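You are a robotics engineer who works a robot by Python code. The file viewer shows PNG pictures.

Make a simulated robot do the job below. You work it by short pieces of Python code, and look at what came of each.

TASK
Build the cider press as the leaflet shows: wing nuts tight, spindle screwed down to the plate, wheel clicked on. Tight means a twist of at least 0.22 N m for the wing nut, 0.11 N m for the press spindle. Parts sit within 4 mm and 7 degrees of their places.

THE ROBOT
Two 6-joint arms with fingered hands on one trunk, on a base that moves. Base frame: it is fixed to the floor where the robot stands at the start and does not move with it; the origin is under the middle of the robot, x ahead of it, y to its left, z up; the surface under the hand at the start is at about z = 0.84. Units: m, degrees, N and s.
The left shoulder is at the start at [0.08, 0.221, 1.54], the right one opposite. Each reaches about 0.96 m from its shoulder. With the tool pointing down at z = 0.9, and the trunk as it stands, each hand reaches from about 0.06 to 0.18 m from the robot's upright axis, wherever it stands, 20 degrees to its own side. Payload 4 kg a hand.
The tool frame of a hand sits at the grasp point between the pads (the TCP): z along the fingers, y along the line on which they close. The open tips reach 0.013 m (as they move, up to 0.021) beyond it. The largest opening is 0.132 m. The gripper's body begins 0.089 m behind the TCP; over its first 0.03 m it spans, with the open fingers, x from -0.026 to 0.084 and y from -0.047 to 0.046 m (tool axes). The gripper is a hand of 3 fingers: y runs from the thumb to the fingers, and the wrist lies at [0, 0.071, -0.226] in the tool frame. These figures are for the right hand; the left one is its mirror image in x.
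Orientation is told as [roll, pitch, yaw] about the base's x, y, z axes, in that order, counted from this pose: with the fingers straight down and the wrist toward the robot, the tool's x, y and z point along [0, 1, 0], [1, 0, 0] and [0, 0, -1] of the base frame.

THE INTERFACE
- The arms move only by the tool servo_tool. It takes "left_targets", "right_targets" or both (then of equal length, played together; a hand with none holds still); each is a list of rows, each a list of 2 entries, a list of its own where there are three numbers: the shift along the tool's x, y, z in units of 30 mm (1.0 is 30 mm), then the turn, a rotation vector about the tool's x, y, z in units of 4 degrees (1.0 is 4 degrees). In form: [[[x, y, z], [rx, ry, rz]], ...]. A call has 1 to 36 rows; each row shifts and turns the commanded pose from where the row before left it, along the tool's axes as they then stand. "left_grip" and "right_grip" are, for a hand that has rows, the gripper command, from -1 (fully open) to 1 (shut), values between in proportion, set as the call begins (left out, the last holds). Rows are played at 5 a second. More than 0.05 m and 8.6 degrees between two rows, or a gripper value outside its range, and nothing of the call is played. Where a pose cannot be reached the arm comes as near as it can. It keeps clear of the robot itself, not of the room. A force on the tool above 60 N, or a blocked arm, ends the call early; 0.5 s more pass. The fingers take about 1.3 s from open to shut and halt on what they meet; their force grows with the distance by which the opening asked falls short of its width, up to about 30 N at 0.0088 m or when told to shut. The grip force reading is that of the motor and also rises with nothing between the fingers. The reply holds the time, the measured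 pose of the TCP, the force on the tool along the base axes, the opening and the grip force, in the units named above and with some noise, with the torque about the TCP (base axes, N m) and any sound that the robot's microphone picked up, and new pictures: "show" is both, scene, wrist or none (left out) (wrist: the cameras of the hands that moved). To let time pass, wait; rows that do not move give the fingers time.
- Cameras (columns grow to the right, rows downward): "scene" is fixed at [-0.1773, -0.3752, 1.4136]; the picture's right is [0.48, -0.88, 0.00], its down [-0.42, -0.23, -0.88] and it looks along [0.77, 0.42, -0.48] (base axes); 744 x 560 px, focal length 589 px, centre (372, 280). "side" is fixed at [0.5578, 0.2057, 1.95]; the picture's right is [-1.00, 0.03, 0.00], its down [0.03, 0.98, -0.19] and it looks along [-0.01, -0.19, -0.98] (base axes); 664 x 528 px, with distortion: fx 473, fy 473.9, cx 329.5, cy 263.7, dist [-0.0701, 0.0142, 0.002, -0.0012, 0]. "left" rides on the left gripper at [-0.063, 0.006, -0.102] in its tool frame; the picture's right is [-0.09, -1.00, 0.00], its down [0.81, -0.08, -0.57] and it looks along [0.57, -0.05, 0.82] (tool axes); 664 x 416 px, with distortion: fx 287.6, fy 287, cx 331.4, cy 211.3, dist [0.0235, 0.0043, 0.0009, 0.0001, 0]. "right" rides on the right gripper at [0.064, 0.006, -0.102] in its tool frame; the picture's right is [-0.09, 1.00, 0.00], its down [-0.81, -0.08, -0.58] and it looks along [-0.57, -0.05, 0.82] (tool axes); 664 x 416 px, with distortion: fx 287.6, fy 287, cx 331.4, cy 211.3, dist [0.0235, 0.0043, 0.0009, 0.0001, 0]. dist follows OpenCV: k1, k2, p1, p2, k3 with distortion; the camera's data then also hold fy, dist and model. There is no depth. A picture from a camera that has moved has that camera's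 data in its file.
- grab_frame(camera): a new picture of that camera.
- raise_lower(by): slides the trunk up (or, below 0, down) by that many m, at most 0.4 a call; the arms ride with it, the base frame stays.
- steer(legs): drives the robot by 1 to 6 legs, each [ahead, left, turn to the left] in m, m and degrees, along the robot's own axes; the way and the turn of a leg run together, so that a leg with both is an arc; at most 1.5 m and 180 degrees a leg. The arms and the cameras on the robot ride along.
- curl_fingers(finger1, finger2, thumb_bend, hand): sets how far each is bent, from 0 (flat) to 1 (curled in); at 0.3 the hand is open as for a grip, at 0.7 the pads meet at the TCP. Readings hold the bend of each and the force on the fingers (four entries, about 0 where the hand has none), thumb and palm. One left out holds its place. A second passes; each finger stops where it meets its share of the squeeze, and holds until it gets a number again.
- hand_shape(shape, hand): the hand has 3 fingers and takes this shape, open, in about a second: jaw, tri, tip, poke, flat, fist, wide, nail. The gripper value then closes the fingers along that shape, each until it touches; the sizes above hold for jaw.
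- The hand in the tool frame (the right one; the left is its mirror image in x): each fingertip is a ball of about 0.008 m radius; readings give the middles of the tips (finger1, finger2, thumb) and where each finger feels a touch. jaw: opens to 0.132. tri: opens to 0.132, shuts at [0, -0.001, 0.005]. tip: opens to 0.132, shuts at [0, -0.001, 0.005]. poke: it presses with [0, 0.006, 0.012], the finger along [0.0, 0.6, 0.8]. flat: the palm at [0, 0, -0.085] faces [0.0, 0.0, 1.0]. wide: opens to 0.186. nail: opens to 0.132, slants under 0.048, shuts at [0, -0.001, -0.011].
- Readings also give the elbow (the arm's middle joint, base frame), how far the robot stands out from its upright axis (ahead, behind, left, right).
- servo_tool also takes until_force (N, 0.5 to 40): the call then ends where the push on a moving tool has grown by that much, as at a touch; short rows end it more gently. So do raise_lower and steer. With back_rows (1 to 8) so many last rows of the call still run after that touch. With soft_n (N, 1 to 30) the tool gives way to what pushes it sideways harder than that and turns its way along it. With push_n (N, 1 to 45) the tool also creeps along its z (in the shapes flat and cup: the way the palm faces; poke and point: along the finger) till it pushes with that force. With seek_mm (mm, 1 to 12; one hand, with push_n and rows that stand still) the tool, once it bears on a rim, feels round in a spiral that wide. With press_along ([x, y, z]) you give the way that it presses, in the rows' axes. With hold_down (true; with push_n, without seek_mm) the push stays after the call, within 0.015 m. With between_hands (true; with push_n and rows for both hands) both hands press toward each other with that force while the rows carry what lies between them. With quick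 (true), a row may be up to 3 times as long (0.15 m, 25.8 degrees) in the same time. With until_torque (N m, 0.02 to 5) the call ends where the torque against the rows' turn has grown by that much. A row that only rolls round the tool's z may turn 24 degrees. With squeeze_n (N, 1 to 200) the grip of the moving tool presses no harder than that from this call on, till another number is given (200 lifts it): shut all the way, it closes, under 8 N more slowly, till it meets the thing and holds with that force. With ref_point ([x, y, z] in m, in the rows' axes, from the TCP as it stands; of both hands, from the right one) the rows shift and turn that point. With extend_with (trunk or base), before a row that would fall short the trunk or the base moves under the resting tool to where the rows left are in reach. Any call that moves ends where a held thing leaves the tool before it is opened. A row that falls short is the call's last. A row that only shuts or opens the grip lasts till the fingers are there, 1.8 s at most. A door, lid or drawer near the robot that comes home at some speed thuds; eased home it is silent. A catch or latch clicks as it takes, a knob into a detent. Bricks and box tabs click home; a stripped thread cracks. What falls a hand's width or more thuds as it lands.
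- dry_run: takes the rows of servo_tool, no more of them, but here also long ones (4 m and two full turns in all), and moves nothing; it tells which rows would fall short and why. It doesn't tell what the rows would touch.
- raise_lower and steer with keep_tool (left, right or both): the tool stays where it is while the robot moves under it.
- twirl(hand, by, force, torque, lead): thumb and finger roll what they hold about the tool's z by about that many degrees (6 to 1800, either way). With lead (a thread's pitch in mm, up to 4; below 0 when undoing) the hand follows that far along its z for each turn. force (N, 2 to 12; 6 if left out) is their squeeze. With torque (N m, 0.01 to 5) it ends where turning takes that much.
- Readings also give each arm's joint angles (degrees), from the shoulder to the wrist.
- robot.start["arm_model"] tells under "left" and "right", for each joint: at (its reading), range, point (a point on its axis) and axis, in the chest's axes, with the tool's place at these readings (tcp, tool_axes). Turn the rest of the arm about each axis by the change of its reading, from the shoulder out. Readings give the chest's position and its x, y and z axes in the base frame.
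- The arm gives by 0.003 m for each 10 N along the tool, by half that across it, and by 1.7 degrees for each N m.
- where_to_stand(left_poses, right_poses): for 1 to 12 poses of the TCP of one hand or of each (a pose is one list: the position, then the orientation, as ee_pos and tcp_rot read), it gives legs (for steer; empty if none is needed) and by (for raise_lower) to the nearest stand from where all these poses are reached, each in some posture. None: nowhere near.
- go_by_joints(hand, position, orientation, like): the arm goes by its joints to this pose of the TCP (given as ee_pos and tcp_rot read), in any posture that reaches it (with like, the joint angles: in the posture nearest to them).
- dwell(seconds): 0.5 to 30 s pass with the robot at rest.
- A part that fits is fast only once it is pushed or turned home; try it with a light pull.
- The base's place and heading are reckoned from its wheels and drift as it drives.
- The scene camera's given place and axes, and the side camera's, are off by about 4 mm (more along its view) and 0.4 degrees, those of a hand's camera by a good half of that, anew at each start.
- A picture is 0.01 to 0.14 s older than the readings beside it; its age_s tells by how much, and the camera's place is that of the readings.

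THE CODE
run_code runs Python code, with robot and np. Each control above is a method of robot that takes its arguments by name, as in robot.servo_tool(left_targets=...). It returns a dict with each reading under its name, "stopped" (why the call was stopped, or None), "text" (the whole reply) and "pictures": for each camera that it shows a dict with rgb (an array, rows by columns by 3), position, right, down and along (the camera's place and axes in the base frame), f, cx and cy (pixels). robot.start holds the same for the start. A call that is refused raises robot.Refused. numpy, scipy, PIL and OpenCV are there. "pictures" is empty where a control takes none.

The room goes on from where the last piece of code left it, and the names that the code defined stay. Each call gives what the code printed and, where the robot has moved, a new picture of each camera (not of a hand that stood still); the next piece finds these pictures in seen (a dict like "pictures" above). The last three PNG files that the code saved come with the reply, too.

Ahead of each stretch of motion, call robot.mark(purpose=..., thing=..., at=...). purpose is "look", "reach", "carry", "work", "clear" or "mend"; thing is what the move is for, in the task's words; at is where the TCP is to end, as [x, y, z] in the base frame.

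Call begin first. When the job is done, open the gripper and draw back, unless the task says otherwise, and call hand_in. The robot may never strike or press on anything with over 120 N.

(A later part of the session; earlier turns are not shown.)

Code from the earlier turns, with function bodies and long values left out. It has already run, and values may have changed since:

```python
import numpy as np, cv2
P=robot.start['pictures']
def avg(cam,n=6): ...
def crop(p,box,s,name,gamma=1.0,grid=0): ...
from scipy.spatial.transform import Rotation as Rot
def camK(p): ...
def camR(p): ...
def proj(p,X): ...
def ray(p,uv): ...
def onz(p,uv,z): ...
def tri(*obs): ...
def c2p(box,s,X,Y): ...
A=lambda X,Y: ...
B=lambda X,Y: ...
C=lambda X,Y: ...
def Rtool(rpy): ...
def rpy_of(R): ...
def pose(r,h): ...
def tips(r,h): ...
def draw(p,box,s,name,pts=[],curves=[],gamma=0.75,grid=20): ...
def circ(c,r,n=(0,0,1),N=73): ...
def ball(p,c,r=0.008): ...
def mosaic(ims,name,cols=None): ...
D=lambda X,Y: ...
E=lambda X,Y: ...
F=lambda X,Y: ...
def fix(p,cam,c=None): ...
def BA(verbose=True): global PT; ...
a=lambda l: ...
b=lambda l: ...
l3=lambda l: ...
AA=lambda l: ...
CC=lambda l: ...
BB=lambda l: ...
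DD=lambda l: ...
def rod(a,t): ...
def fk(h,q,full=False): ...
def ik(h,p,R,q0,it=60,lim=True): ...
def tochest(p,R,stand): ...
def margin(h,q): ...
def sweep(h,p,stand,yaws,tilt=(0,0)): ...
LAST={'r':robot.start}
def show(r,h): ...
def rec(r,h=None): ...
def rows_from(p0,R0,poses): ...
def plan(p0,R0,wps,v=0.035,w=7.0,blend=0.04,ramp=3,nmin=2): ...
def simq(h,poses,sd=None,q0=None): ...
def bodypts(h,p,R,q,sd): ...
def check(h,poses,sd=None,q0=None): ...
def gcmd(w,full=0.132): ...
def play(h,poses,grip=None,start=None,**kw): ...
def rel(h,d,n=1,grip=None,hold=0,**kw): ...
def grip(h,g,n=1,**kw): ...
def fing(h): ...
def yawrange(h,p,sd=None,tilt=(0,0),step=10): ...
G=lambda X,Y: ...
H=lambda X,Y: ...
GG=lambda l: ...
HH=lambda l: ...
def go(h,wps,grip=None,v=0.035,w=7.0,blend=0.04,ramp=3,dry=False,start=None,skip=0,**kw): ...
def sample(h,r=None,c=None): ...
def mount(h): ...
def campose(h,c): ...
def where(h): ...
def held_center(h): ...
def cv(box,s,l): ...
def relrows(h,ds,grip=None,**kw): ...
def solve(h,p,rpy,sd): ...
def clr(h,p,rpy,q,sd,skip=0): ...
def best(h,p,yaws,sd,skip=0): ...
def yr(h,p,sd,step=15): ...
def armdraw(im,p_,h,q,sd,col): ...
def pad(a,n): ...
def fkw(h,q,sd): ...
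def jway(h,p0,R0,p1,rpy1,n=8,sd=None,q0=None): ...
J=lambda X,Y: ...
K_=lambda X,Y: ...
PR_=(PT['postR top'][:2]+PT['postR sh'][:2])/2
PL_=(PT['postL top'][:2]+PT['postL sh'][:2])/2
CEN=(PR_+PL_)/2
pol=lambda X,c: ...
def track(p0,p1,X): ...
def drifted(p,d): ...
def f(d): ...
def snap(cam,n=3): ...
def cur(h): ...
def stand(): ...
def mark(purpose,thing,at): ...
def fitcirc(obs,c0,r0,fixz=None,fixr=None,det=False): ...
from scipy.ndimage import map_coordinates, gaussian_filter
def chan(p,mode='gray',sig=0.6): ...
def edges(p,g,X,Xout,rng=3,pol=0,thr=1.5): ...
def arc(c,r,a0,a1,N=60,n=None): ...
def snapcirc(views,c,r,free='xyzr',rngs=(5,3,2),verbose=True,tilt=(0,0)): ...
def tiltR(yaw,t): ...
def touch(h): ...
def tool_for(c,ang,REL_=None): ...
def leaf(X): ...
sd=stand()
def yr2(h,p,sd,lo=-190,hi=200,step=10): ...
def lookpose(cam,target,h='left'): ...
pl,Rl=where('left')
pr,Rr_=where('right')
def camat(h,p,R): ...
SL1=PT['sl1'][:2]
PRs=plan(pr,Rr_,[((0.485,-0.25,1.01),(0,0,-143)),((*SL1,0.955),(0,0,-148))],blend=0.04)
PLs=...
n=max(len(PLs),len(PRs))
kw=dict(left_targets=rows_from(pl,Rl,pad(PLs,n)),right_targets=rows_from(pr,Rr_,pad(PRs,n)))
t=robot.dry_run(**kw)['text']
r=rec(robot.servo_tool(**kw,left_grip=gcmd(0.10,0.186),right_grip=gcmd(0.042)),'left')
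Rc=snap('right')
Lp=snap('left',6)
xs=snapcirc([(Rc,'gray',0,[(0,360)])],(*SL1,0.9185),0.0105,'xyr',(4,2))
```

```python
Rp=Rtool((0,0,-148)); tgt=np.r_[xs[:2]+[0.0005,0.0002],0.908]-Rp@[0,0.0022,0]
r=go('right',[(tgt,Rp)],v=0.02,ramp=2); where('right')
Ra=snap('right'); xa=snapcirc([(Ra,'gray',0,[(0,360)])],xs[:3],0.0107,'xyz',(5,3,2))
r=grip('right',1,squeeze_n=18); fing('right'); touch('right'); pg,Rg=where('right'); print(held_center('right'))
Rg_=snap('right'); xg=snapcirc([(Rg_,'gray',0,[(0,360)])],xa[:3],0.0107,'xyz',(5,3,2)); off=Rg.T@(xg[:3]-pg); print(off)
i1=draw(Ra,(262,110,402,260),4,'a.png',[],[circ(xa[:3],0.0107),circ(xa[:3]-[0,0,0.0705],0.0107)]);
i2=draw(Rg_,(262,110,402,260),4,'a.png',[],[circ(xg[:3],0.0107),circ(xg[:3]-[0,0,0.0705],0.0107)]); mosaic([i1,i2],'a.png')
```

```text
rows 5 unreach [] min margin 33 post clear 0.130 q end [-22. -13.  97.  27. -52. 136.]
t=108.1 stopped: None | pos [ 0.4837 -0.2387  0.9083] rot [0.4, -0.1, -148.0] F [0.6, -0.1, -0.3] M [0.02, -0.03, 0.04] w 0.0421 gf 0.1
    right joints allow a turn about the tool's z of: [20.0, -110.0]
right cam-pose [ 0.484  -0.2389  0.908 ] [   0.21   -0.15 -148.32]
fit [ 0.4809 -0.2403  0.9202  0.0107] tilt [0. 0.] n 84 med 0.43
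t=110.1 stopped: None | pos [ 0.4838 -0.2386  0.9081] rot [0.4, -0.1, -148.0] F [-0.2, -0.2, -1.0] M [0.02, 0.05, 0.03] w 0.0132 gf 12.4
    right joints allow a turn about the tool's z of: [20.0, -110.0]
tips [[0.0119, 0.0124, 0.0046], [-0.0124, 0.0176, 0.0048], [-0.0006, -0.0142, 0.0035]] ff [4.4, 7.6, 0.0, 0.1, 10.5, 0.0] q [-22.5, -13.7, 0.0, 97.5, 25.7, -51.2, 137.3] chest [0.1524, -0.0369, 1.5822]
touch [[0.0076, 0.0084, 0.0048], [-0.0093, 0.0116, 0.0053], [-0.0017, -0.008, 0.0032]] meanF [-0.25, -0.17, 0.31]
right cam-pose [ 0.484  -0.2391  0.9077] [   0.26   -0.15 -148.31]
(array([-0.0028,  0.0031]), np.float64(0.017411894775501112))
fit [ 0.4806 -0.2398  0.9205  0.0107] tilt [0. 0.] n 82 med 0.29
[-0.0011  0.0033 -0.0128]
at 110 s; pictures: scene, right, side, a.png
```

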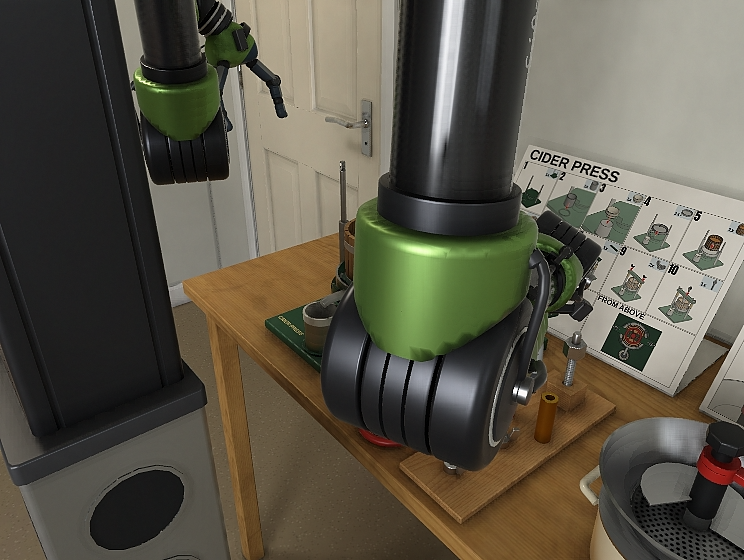

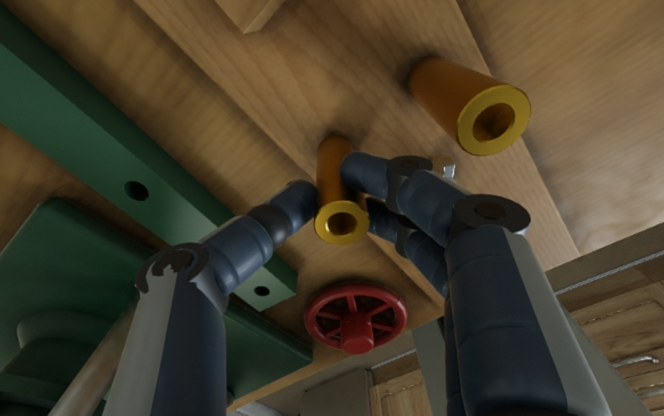

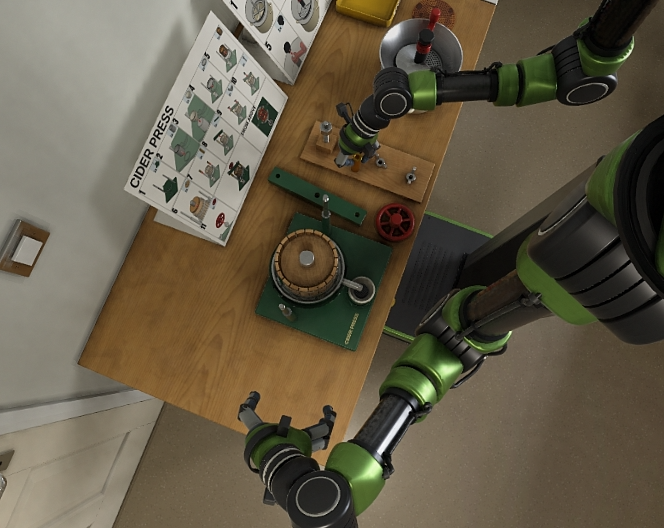

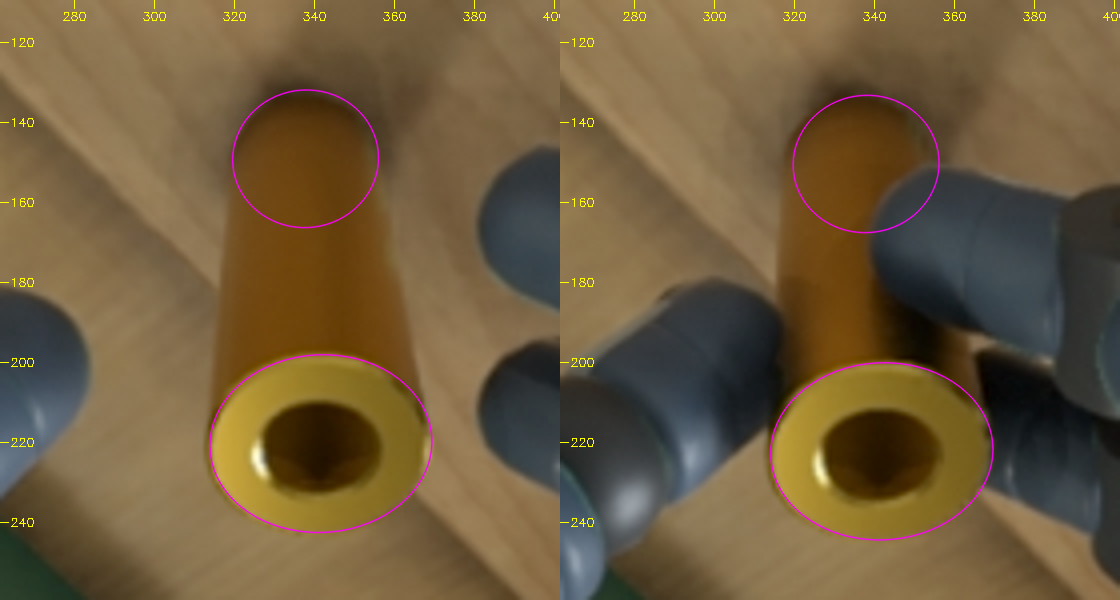

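```python
Rq=Rtool((0,0,-108)); bot=np.array([-0.0015,0.0028,0.0577]); tgt=np.r_[PL_,1.1285]-Rq@bot
mark('carry','sleeve',(tgt[0],tgt[1],1.07))
W=[((0.483,-0.236,0.99),(0,0,-141)),((0.495,-0.13,1.15),(0,0,-122)),((0.575,0.03,1.205),(0,0,-112)),(tgt+[0,0,0.016],Rq),(tgt,Rq)]
ps=go('right',W,blend=[0.04,0.06,0.06,0.01],dry=True)
print(min(min(np.linalg.norm(np.r_[(p_+R_@np.array(l))[:2]-PR_,max(0,(p_+R_@np.array(l))[2]-1.118)])-0.02 for l in ((0,0,0.058),(0,0,0.03),(0,-0.04,-0.03))) for p_,R_ in ps))
r=go('right',W,blend=[0.04,0.06,0.06,0.01]); fing('right'); touch('right'); p,R=where('right')
Rc=snap('right',5); Lp=snap('left',6); Sc=snap('scene',6)
crop(Rc,(272,100,402,260),6,'a.png',0.7,10); crop(Lp,(340,220,440,340),8,'b.png',0.7,10); crop(Sc,(300,90,400,210),8,'c.png',0.7,10)
```

```text
rows 20 unreach [] min margin 20 post clear 0.094 q end [-57.  37.  77.  24. -81. 145.]
0.014643598422915422
rows 20 unreach [] min margin 20 post clear 0.094 q end [-57.  37.  77.  24. -81. 145.]
t=114.6 stopped: None | pos [0.642  0.1242 1.1889] rot [0.2, -0.1, -107.9] F [0.0, 0.1, -2.3] M [-0.01, 0.0, 0.0] w 0.0132 gf 17.9
    right joints allow a turn about the tool's z of: [20.0, -70.0]
tips [[0.0123, 0.0112, 0.0039], [-0.0121, 0.0156, 0.0051], [0.0003, -0.0125, 0.0029]] ff [7.4, 11.2, 0.0, 0.0, 15.3, 0.1] q [-57.2, 36.6, 0.0, 78.5, 23.2, -82.1, 146.0] chest [0.1543, -0.036, 1.5827]
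touch [[0.0074, 0.0082, 0.0041], [-0.0084, 0.0117, 0.0047], [-0.0001, -0.0076, 0.0035]] meanF None
right cam-pose [0.6436 0.1212 1.1875] [   0.24   -0.14 -108.07]
at 115 s; pictures: scene, right, side, a.png, b.png, c.png
```

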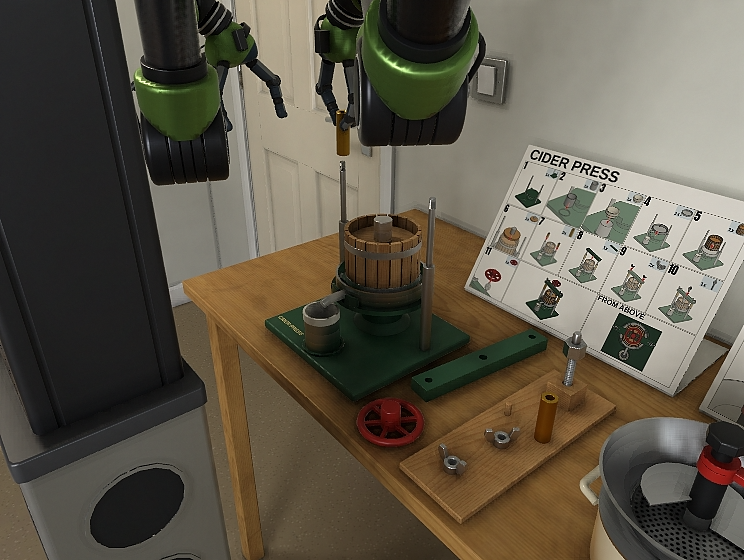

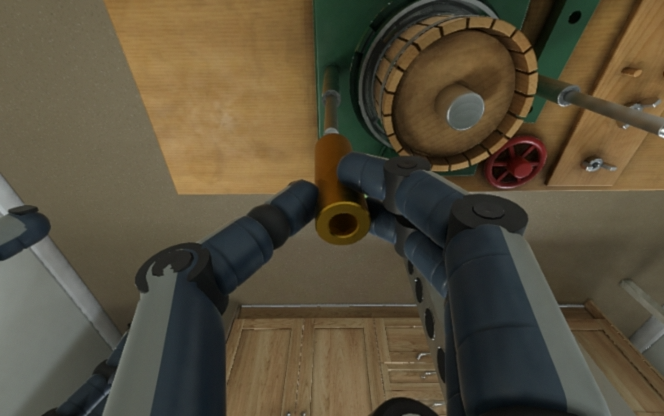

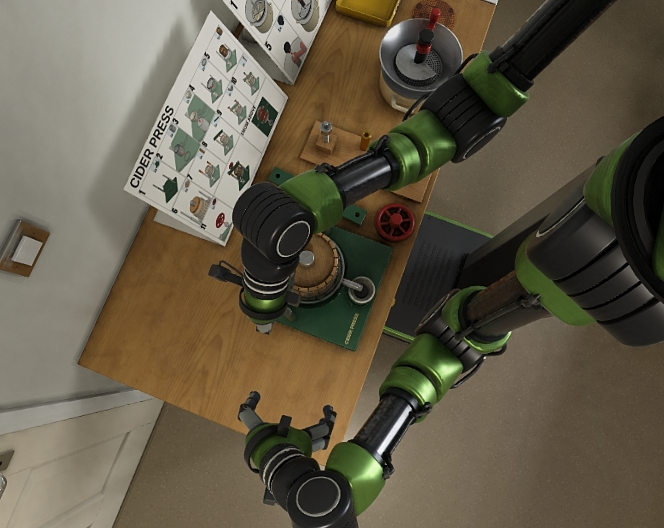

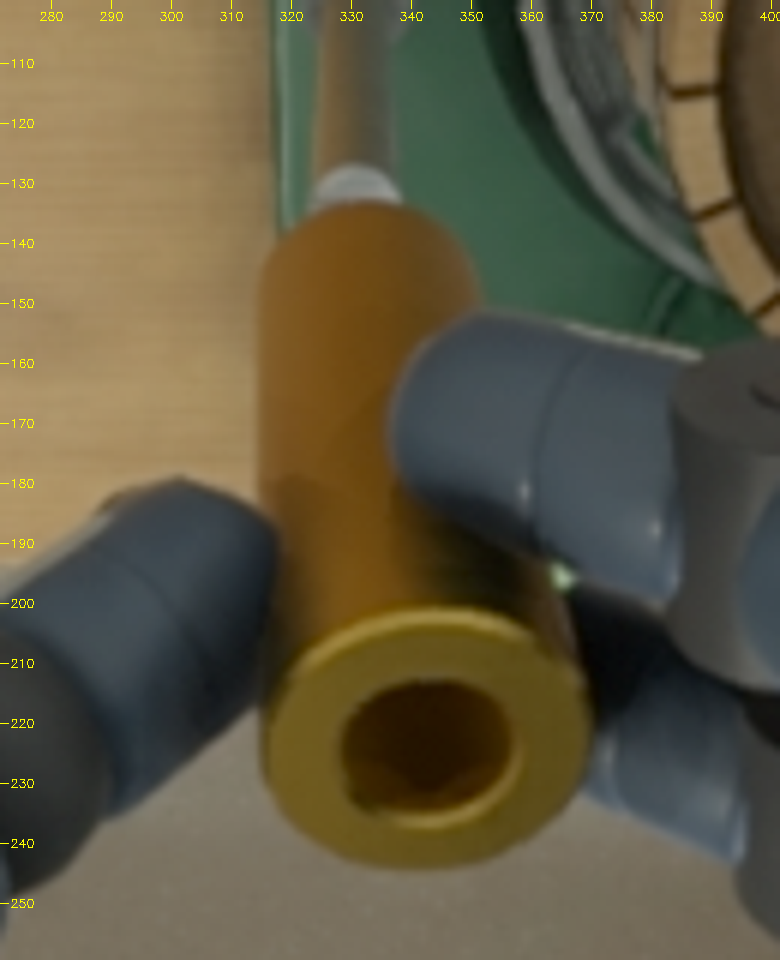

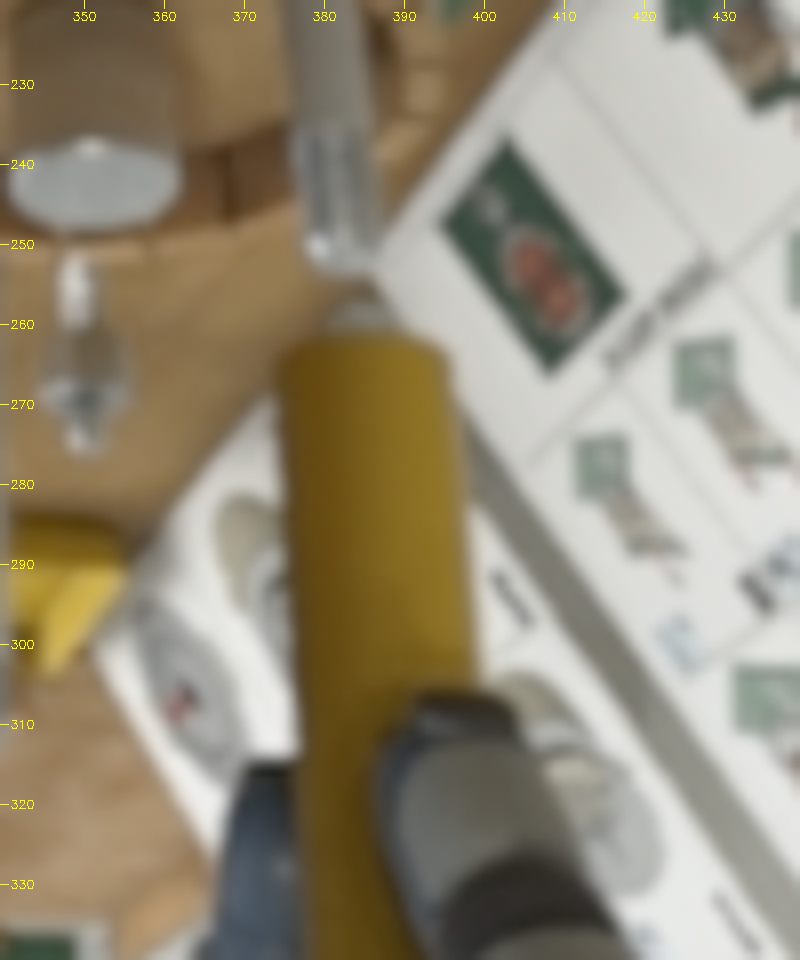

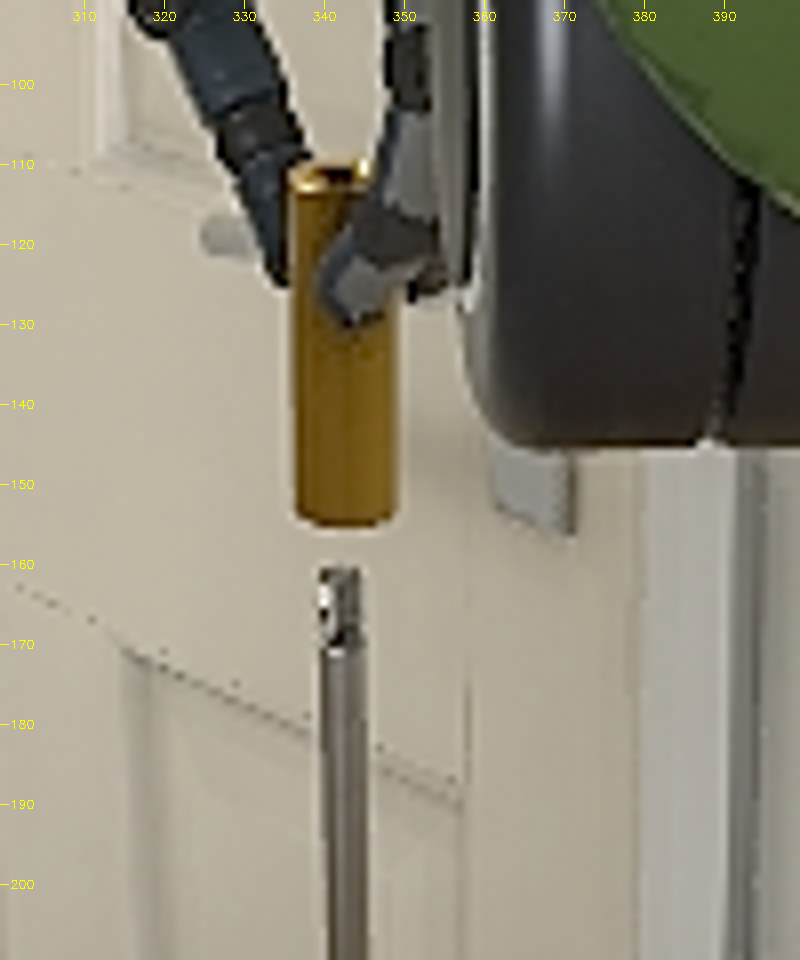

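```python
def lateral(p,xy,zs,R_,m=0.0035,sides=(-1,1),w=(1,1,1)):
    v=np.array(xy)-p['position'][:2]; v/=np.linalg.norm(v); l=np.array([-v[1],v[0]]); im=gaussian_filter(p['rgb'].astype(float),(0.4,0.4,0)); out=[]
    s=np.arange(-R_-m,R_+m,0.00005)
    for z in zs:
        u=proj(p,np.c_[np.array(xy)+s[:,None]*l,np.full(len(s),z)])
        vv=np.array([map_coordinates(im[...,k],[u[:,1],u[:,0]],order=3) for k in range(3)]); g=np.linalg.norm(np.gradient(vv,axis=1)*np.array(w)[:,None],axis=0)
        e=[]
        for sg in (-1,1):
            k=np.where(np.abs(s-sg*R_)<m)[0]; e.append(s[k[g[k].argmax()]])
        out.append([z,*e])
    o=np.array(out); return l,o
def latrep(name,p,xy,zs,R_,**k):
    l,o=lateral(p,xy,zs,R_,**k); c=(o[:,1]+o[:,2])/2; print(name,'l',l.round(2),'c',(c*1000).round(1),'w',((o[:,2]-o[:,1])*1000).round(1)); return l,o[:,0],c
for nm,p_,zp,zs in (('scene',Sc,np.linspace(1.06,1.112,7),np.linspace(1.133,1.17,6)),('left',Lp,np.linspace(1.07,1.112,7),np.linspace(1.134,1.17,6)),('right',Rc,np.linspace(1.04,1.098,7),np.linspace(1.132,1.195,8))):
    latrep(nm+' post',p_,PL_,zp,0.005); latrep(nm+' sleeve',p_,PL_,zs,0.0107,m=0.005)
```

```text
scene post l [-0.52  0.85] c [ 0.5  0.7  0.5  0.4  0.3 -0.7 -0.4] w [ 9.2  9.8  9.8 10.   9.9  8.1  6.3]
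scene sleeve l [-0.52  0.85] c [-1.2 -1.3 -1.5 -1.2 -1.3 -1.5] w [21.3 21.3 21.3 22.  22.  22.1]
left post l [ 1.   -0.01] c [-0.4 -0.4 -0.4 -0.3 -0.5 -0.4  2.2] w [10.2 10.2 10.7 10.3 10.6 11.5  8.1]
left sleeve l [ 1.   -0.01] c [-0.6  0.6  1.9 -2.1 -1.7  1.6] w [21.  24.2 27.5 22.3 20.9 28.2]
right post l [-0.36 -0.93] c [-3.1 -3.1 -3.  -3.2 -3.1 -2.8 -0.9] w [ 9.6  9.3  9.7  9.7  9.5  8.6 11.5]
right sleeve l [-0.36 -0.93] c [-3.2 -3.   1.9  0.7  0.4  1.9  3.7  1.8] w [17.8 17.4 26.3 23.1 20.1 21.  18.9 21.9]
at 115 s; pictures: none, as the robot has not moved
```

```python
for nm,p_,c0,zp,zs in (('scene',Sc,PL_,np.linspace(1.05,1.10,6),np.linspace(1.133,1.165,6)),('left',Lp,PL_,np.linspace(1.07,1.105,6),np.linspace(1.134,1.17,6)),('right',Rc,PL_+[0.001,0.003],np.linspace(1.04,1.095,6),np.r_[np.linspace(1.131,1.145,5),1.2])):
    latrep(nm+' post',p_,c0,zp,0.005,m=0.0025); latrep(nm+' sleeve',p_,c0,zs,0.0107,m=0.0045,w=(0,0,1))
top=p+R@off
xt=snapcirc([(Rc,'gray',0,[(0,360)])],top,0.0107,'xyz',(4,2)); print(R.T@(xt[:3]-p))
xh=snapcirc([(Rc,'red',1,[(0,360)])],xt[:3],0.0058,'xyr',(3,2))
xb=snapcirc([(Rc,'blue',1,[(-110,40)])],xt[:3]-[0,0,0.0705],0.0107,'xy',(5,3,2)); print('bottom-top',(xb[:3]-xt[:3]),R.T@(xb[:3]-xt[:3]))
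draw(Rc,(272,70,402,260),5,'a.png',[],[circ(xt[:3],0.0107),circ(xb[:3],0.0107),circ((*(PL_+[0.001,0.003]),1.1035),0.005),circ((*(PL_+[0.001,0.003]),1.01),0.0085)]);
```

```text
scene post l [-0.52  0.85] c [0.5 0.5 0.6 0.6 0.4 0.2] w [8.7 9.2 9.9 9.9 9.9 9.9]
scene sleeve l [-0.52  0.85] c [-1.3 -1.3 -1.4 -1.6 -1.3 -1.4] w [21.3 21.3 21.2 21.2 22.  21.9]
left post l [ 1.   -0.01] c [-0.4 -0.4 -0.4 -0.3 -0.5 -0.4] w [10.2 10.2 10.7 10.3 10.6 11.5]
left sleeve l [ 1.   -0.01] c [-0.6  0.5  1.7 -2.1 -1.7  1.3] w [20.8 24.  26.8 22.1 20.8 27.6]
right post l [-0.4  -0.92] c [ 0.2  0.3  0.1 -1.3 -1.7  0.5] w [ 9.8  9.8  9.9 12.4 11.1 10.9]
right sleeve l [-0.4  -0.92] c [-0.2 -1.2 -0.2 -0.8  0.4  0.3] w [17.5 15.2 16.9 15.3 17.5 20.7]
fit [0.6409 0.1185 1.1999 0.0107] tilt [0. 0.] n 85 med 0.30
[-0.0016  0.0034 -0.0124]
fit [0.6409 0.1184 1.1999 0.0055] tilt [0. 0.] n 83 med 0.21
fit [0.6429 0.1213 1.1294 0.0107] tilt [0. 0.] n 37 med 0.25
bottom-top [ 0.002   0.0029 -0.0705] [ 0.0007 -0.0035  0.0705]
at 115 s; pictures: a.png
```

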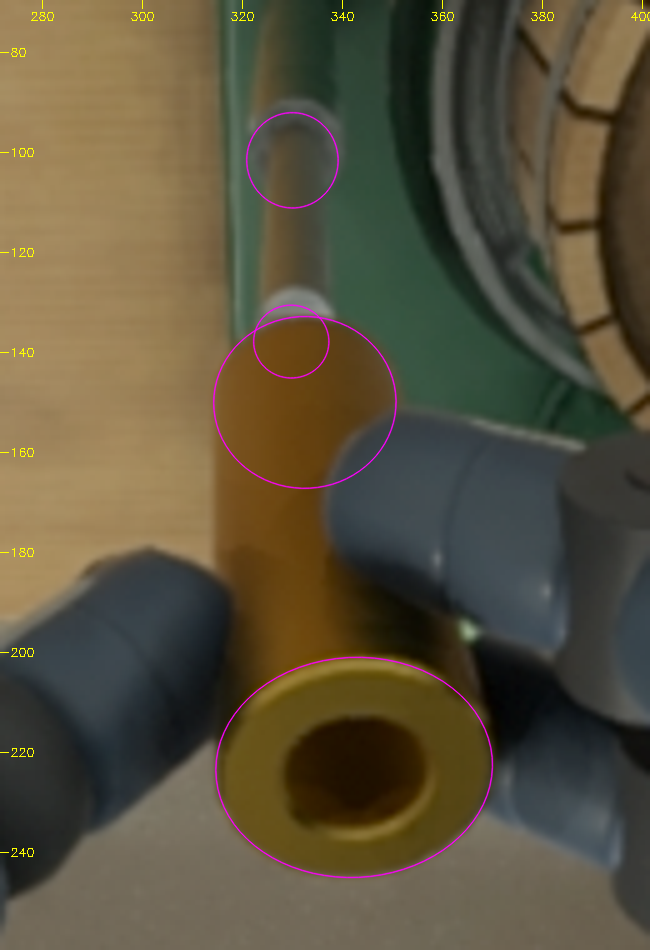

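```python
def lateral(p,xy,zs,R_,m=0.0035,w=None,pol=0):
    v=np.array(xy)-p['position'][:2]; v/=np.linalg.norm(v); l=np.array([-v[1],v[0]]); im=gaussian_filter(p['rgb'].astype(float),(0.4,0.4,0)); out=[]
    s=np.arange(-R_-m,R_+m,0.00005)
    for z in zs:
        u=proj(p,np.c_[np.array(xy)+s[:,None]*l,np.full(len(s),z)])
        vv=np.array([map_coordinates(im[...,k],[u[:,1],u[:,0]],order=3) for k in range(3)])
        e=[]
        for sg in (-1,1):
            if w is None: g=np.linalg.norm(np.gradient(vv,axis=1),axis=0)
            else:
                f_=w(vv); g=np.gradient(f_)*sg*pol if pol else np.abs(np.gradient(f_))
            k=np.where(np.abs(s-sg*R_)<m)[0]; e.append(s[k[g[k].argmax()]])
        out.append([z,*e])
    return l,np.array(out)
SAT=lambda v:1-v[2]/(np.maximum(v[0],v[1])+8)
def nudge(h,pivot,rotvec,shift,n=2,**kw):
    p,R=cur(h); ps=[]
    for t in np.linspace(0,1,n+1)[1:]:
        Q=Rot.from_rotvec(np.array(rotvec)*t).as_matrix(); ps.append((np.array(pivot)+Q@(p-pivot)+np.array(shift)*t,Q@R))
    return play(h,ps,**kw)
def upright(tv,L_): 
    a_=np.array([tv[0],tv[1],-L_]); a_/=np.linalg.norm(a_); return np.cross(a_,[0,0,-1])
l,z_,c_=latrep('left sleeve',Lp,PL_,np.linspace(1.134,1.165,6),0.0107,m=0.004,w=SAT,pol=-1)
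r=nudge('right',xb[:3],upright((0.0027,0.0023),0.0705),(-0.0015,0.0014,-0.007),n=3); p,R=where('right')
def sleeve_views(post,zb,scene=True):
    global Rc,Lp,Sc
    Rc=snap('right',5); Lp=snap('left',6); Sc=snap('scene',6); rows=[]
    for nm,p_ in ((('scene',Sc),) if scene else ())+(('left',Lp),):
        l,z_,c_=latrep(nm+' post',p_,post,np.linspace(1.06,1.10,6),0.005,m=0.003); c0=np.median(c_)
        l,z_,c_=latrep(nm+' sleeve',p_,post,np.linspace(zb+0.004,zb+0.034,6),0.0107,m=0.004,w=SAT,pol=-1); k=np.polyfit(z_-zb,c_,1); rows.append((l,k[1]-c0,k[0]))
    if len(rows)==2:
        A_=np.array([r_[0] for r_ in rows]); print('offset mm',np.linalg.solve(A_,[r_[1] for r_ in rows])*1000,'tilt deg',np.degrees(np.linalg.solve(A_,[r_[2] for r_ in rows])))
    return rows
rows=sleeve_views(PL_,1.1225)
mosaic([draw(Rc,(292,80,392,250),4,'a.png',grid=10),draw(Lp,(350,220,430,333),6,'a.png',grid=10),draw(Sc,(310,100,380,197),7,'a.png',grid=10)],'a.png')
```

```text
left sleeve l [ 1.   -0.01] c [-0.6 -1.  -0.8 -1.4 -1.6 -1.9] w [19.6 19.5 19.7 19.6 19.4 19.2]
t=115.9 stopped: None | pos [0.6431 0.1281 1.1801] rot [-1.6, -2.4, -107.8] F [0.1, 0.2, -0.9] M [0.01, 0.01, -0.03] w 0.0132 gf 18.5
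    right joints allow a turn about the tool's z of: [20.0, -90.0]
right cam-pose [0.6443 0.1251 1.1805] [  -1.63   -2.5  -108.07]
scene post l [-0.52  0.85] c [0.5 0.7 0.5 0.5 0.4 0.3] w [ 9.2  9.8  9.8 10.   9.9  9.8]
scene sleeve l [-0.52  0.85] c [1.7 1.7 1.6 1.4 1.3 1.2] w [19.9 20.1 20.1 20.  20.  19.9]
left post l [ 1.   -0.01] c [ 0.7 -0.4 -0.4 -0.2 -0.3 -1.6] w [12.2  9.8 10.6 10.7 10.1  9.1]
left sleeve l [ 1.   -0.01] c [-2.  -1.9 -0.6 -1.7 -1.9 -2.1] w [20.2 20.2 21.9 19.3 19.9 20. ]
offset mm [-1.1744  0.8697] tilt deg [-0.5433 -1.5888]
at 116 s; pictures: scene, right, side, a.png
```

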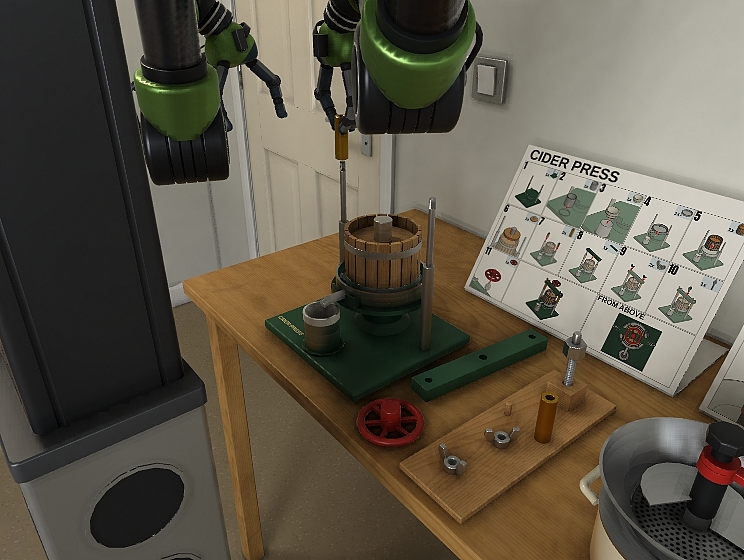

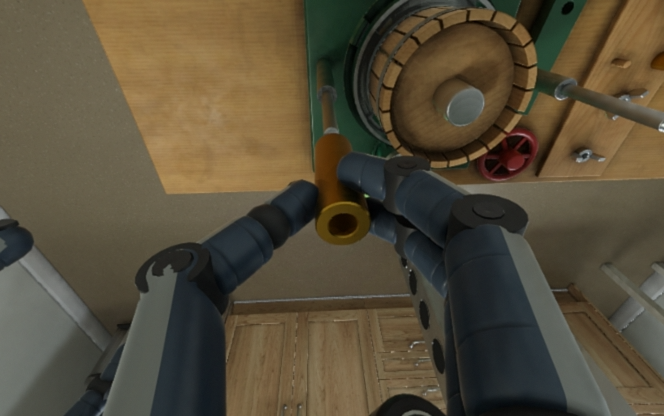

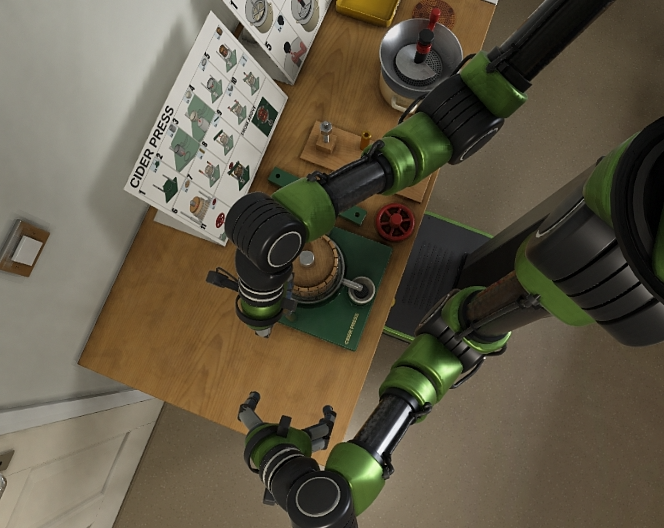

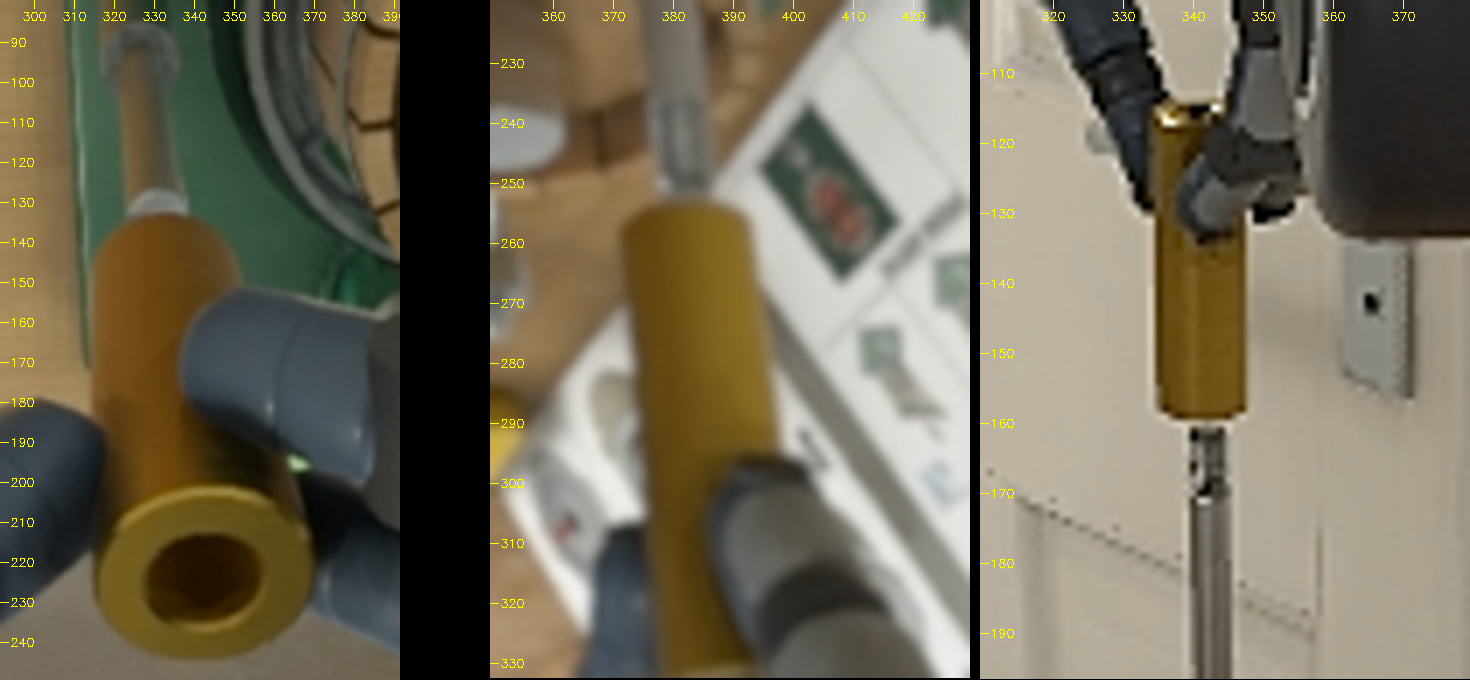

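```python
r=relrows('right',[(0.0014,-0.0006,0),(0,0,-0.002),(0,0,-0.002),(0,0,-0.002),(0,0,-0.003),(0,0,-0.004),(0,0,-0.005)],until_force=4); p,R=where('right'); fing('right')
Rc=snap('right',3); Lp=snap('left',4); Sc=snap('scene',4)
mosaic([draw(Rc,(292,80,392,250),4,'a.png',grid=10),draw(Lp,(350,210,430,323),6,'a.png',grid=10),draw(Sc,(310,100,380,197),7,'a.png',grid=10)],'a.png')
```

```text
t=118.5 stopped: None | pos [0.6423 0.1259 1.1619] rot [-1.5, -2.4, -107.8] F [0.2, 0.5, -2.3] M [0.0, -0.05, 0.03] w 0.0131 gf 17.8
    right joints allow a turn about the tool's z of: [20.0, -90.0]
right cam-pose [0.6442 0.1251 1.1633] [  -1.49   -2.36 -107.97]
tips [[0.0126, 0.0103, 0.004], [-0.0121, 0.0156, 0.0051], [0.0004, -0.0136, 0.0025]] ff [7.2, 11.8, 0.0, 0.0, 15.5, 0.0] q [-57.4, 37.8, 0.0, 72.5, 23.1, -80.2, 145.4] chest [0.1545, -0.0357, 1.5827]
at 119 s; pictures: scene, right, side, a.png
```

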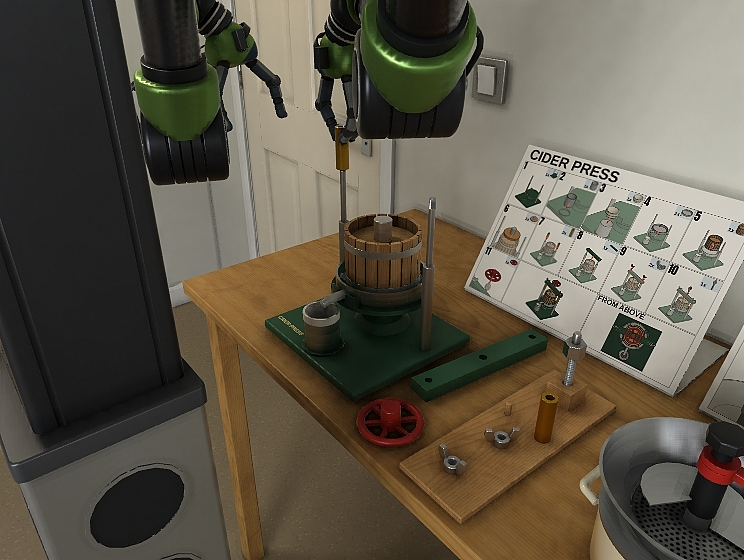

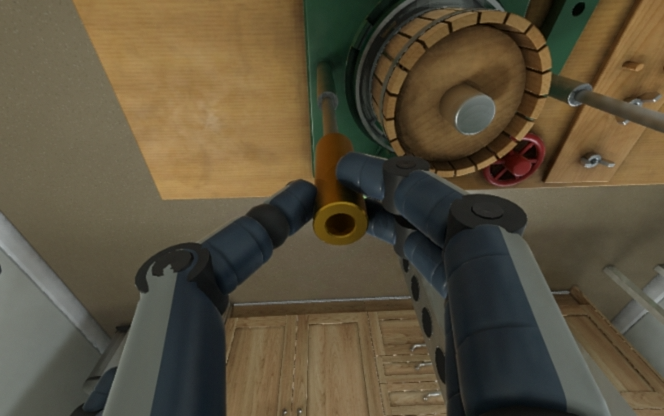

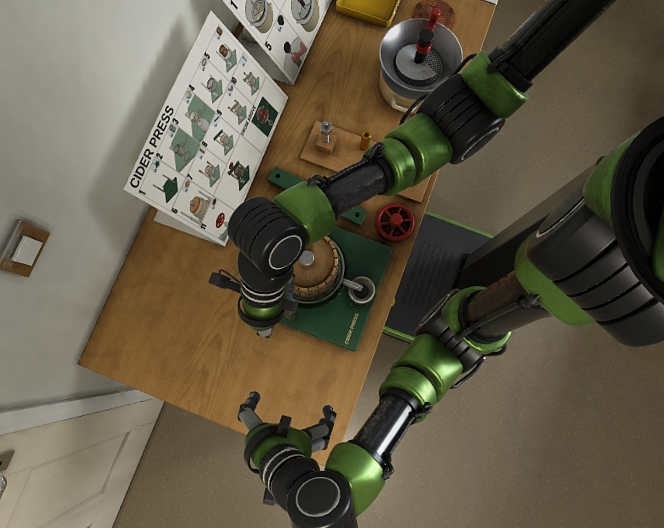

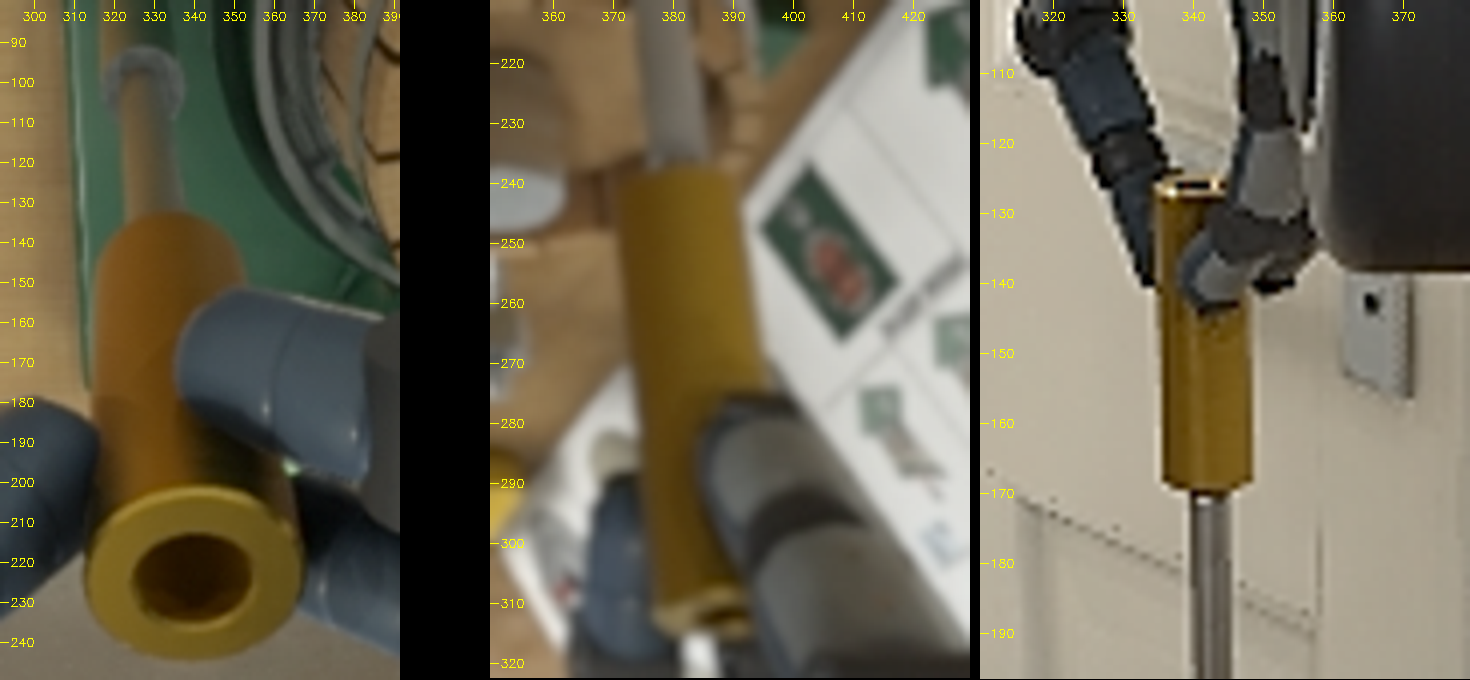

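```python
r=relrows('right',[(0,0,-0.01)]*9+[(0,0,-0.004)]*3,until_force=6); p,R=where('right'); fing('right')
Rc=snap('right',4); Lp=snap('left',4); Sc=snap('scene',4)
mosaic([draw(Rc,(272,100,412,416),2.2,'a.png',grid=10),draw(Lp,(340,150,420,263),6,'a.png',grid=10),draw(Sc,(310,140,380,237),7,'a.png',grid=10)],'a.png')
crop(Rc,(282,200,402,380),6,'b.png',0.8,10)
```

```text
t=119.7 stopped: stopped in row 2 (right hand): the force on the tool changed by as much as was asked; the commanded pose now lies on the row's line, as far along as the tool got | pos [0.6439 0.1271 1.1586] rot [-1.5, -2.4, -107.7] F [-0.4, 0.3, 0.2] M [-0.01, -0.01, 0.02] w 0.0135 gf 17.7
    right joints allow a turn about the tool's z of: [20.0, -80.0] / stopped in row 2 (right hand): the force on the tool changed by as much as was asked; the commanded pose now lies on the row's line, as far along as the tool got
right cam-pose [0.6458 0.1235 1.1588] [  -1.67   -2.42 -108.02]
tips [[0.0126, 0.0103, 0.004], [-0.0121, 0.0156, 0.0051], [0.0004, -0.0136, 0.0025]] ff [7.1, 12.3, 0.0, 0.0, 15.0, 0.0] q [-57.4, 37.8, 0.0, 71.9, 23.2, -79.7, 145.1] chest [0.1546, -0.0371, 1.5818]
at 120 s; pictures: scene, right, side, a.png, b.png
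```

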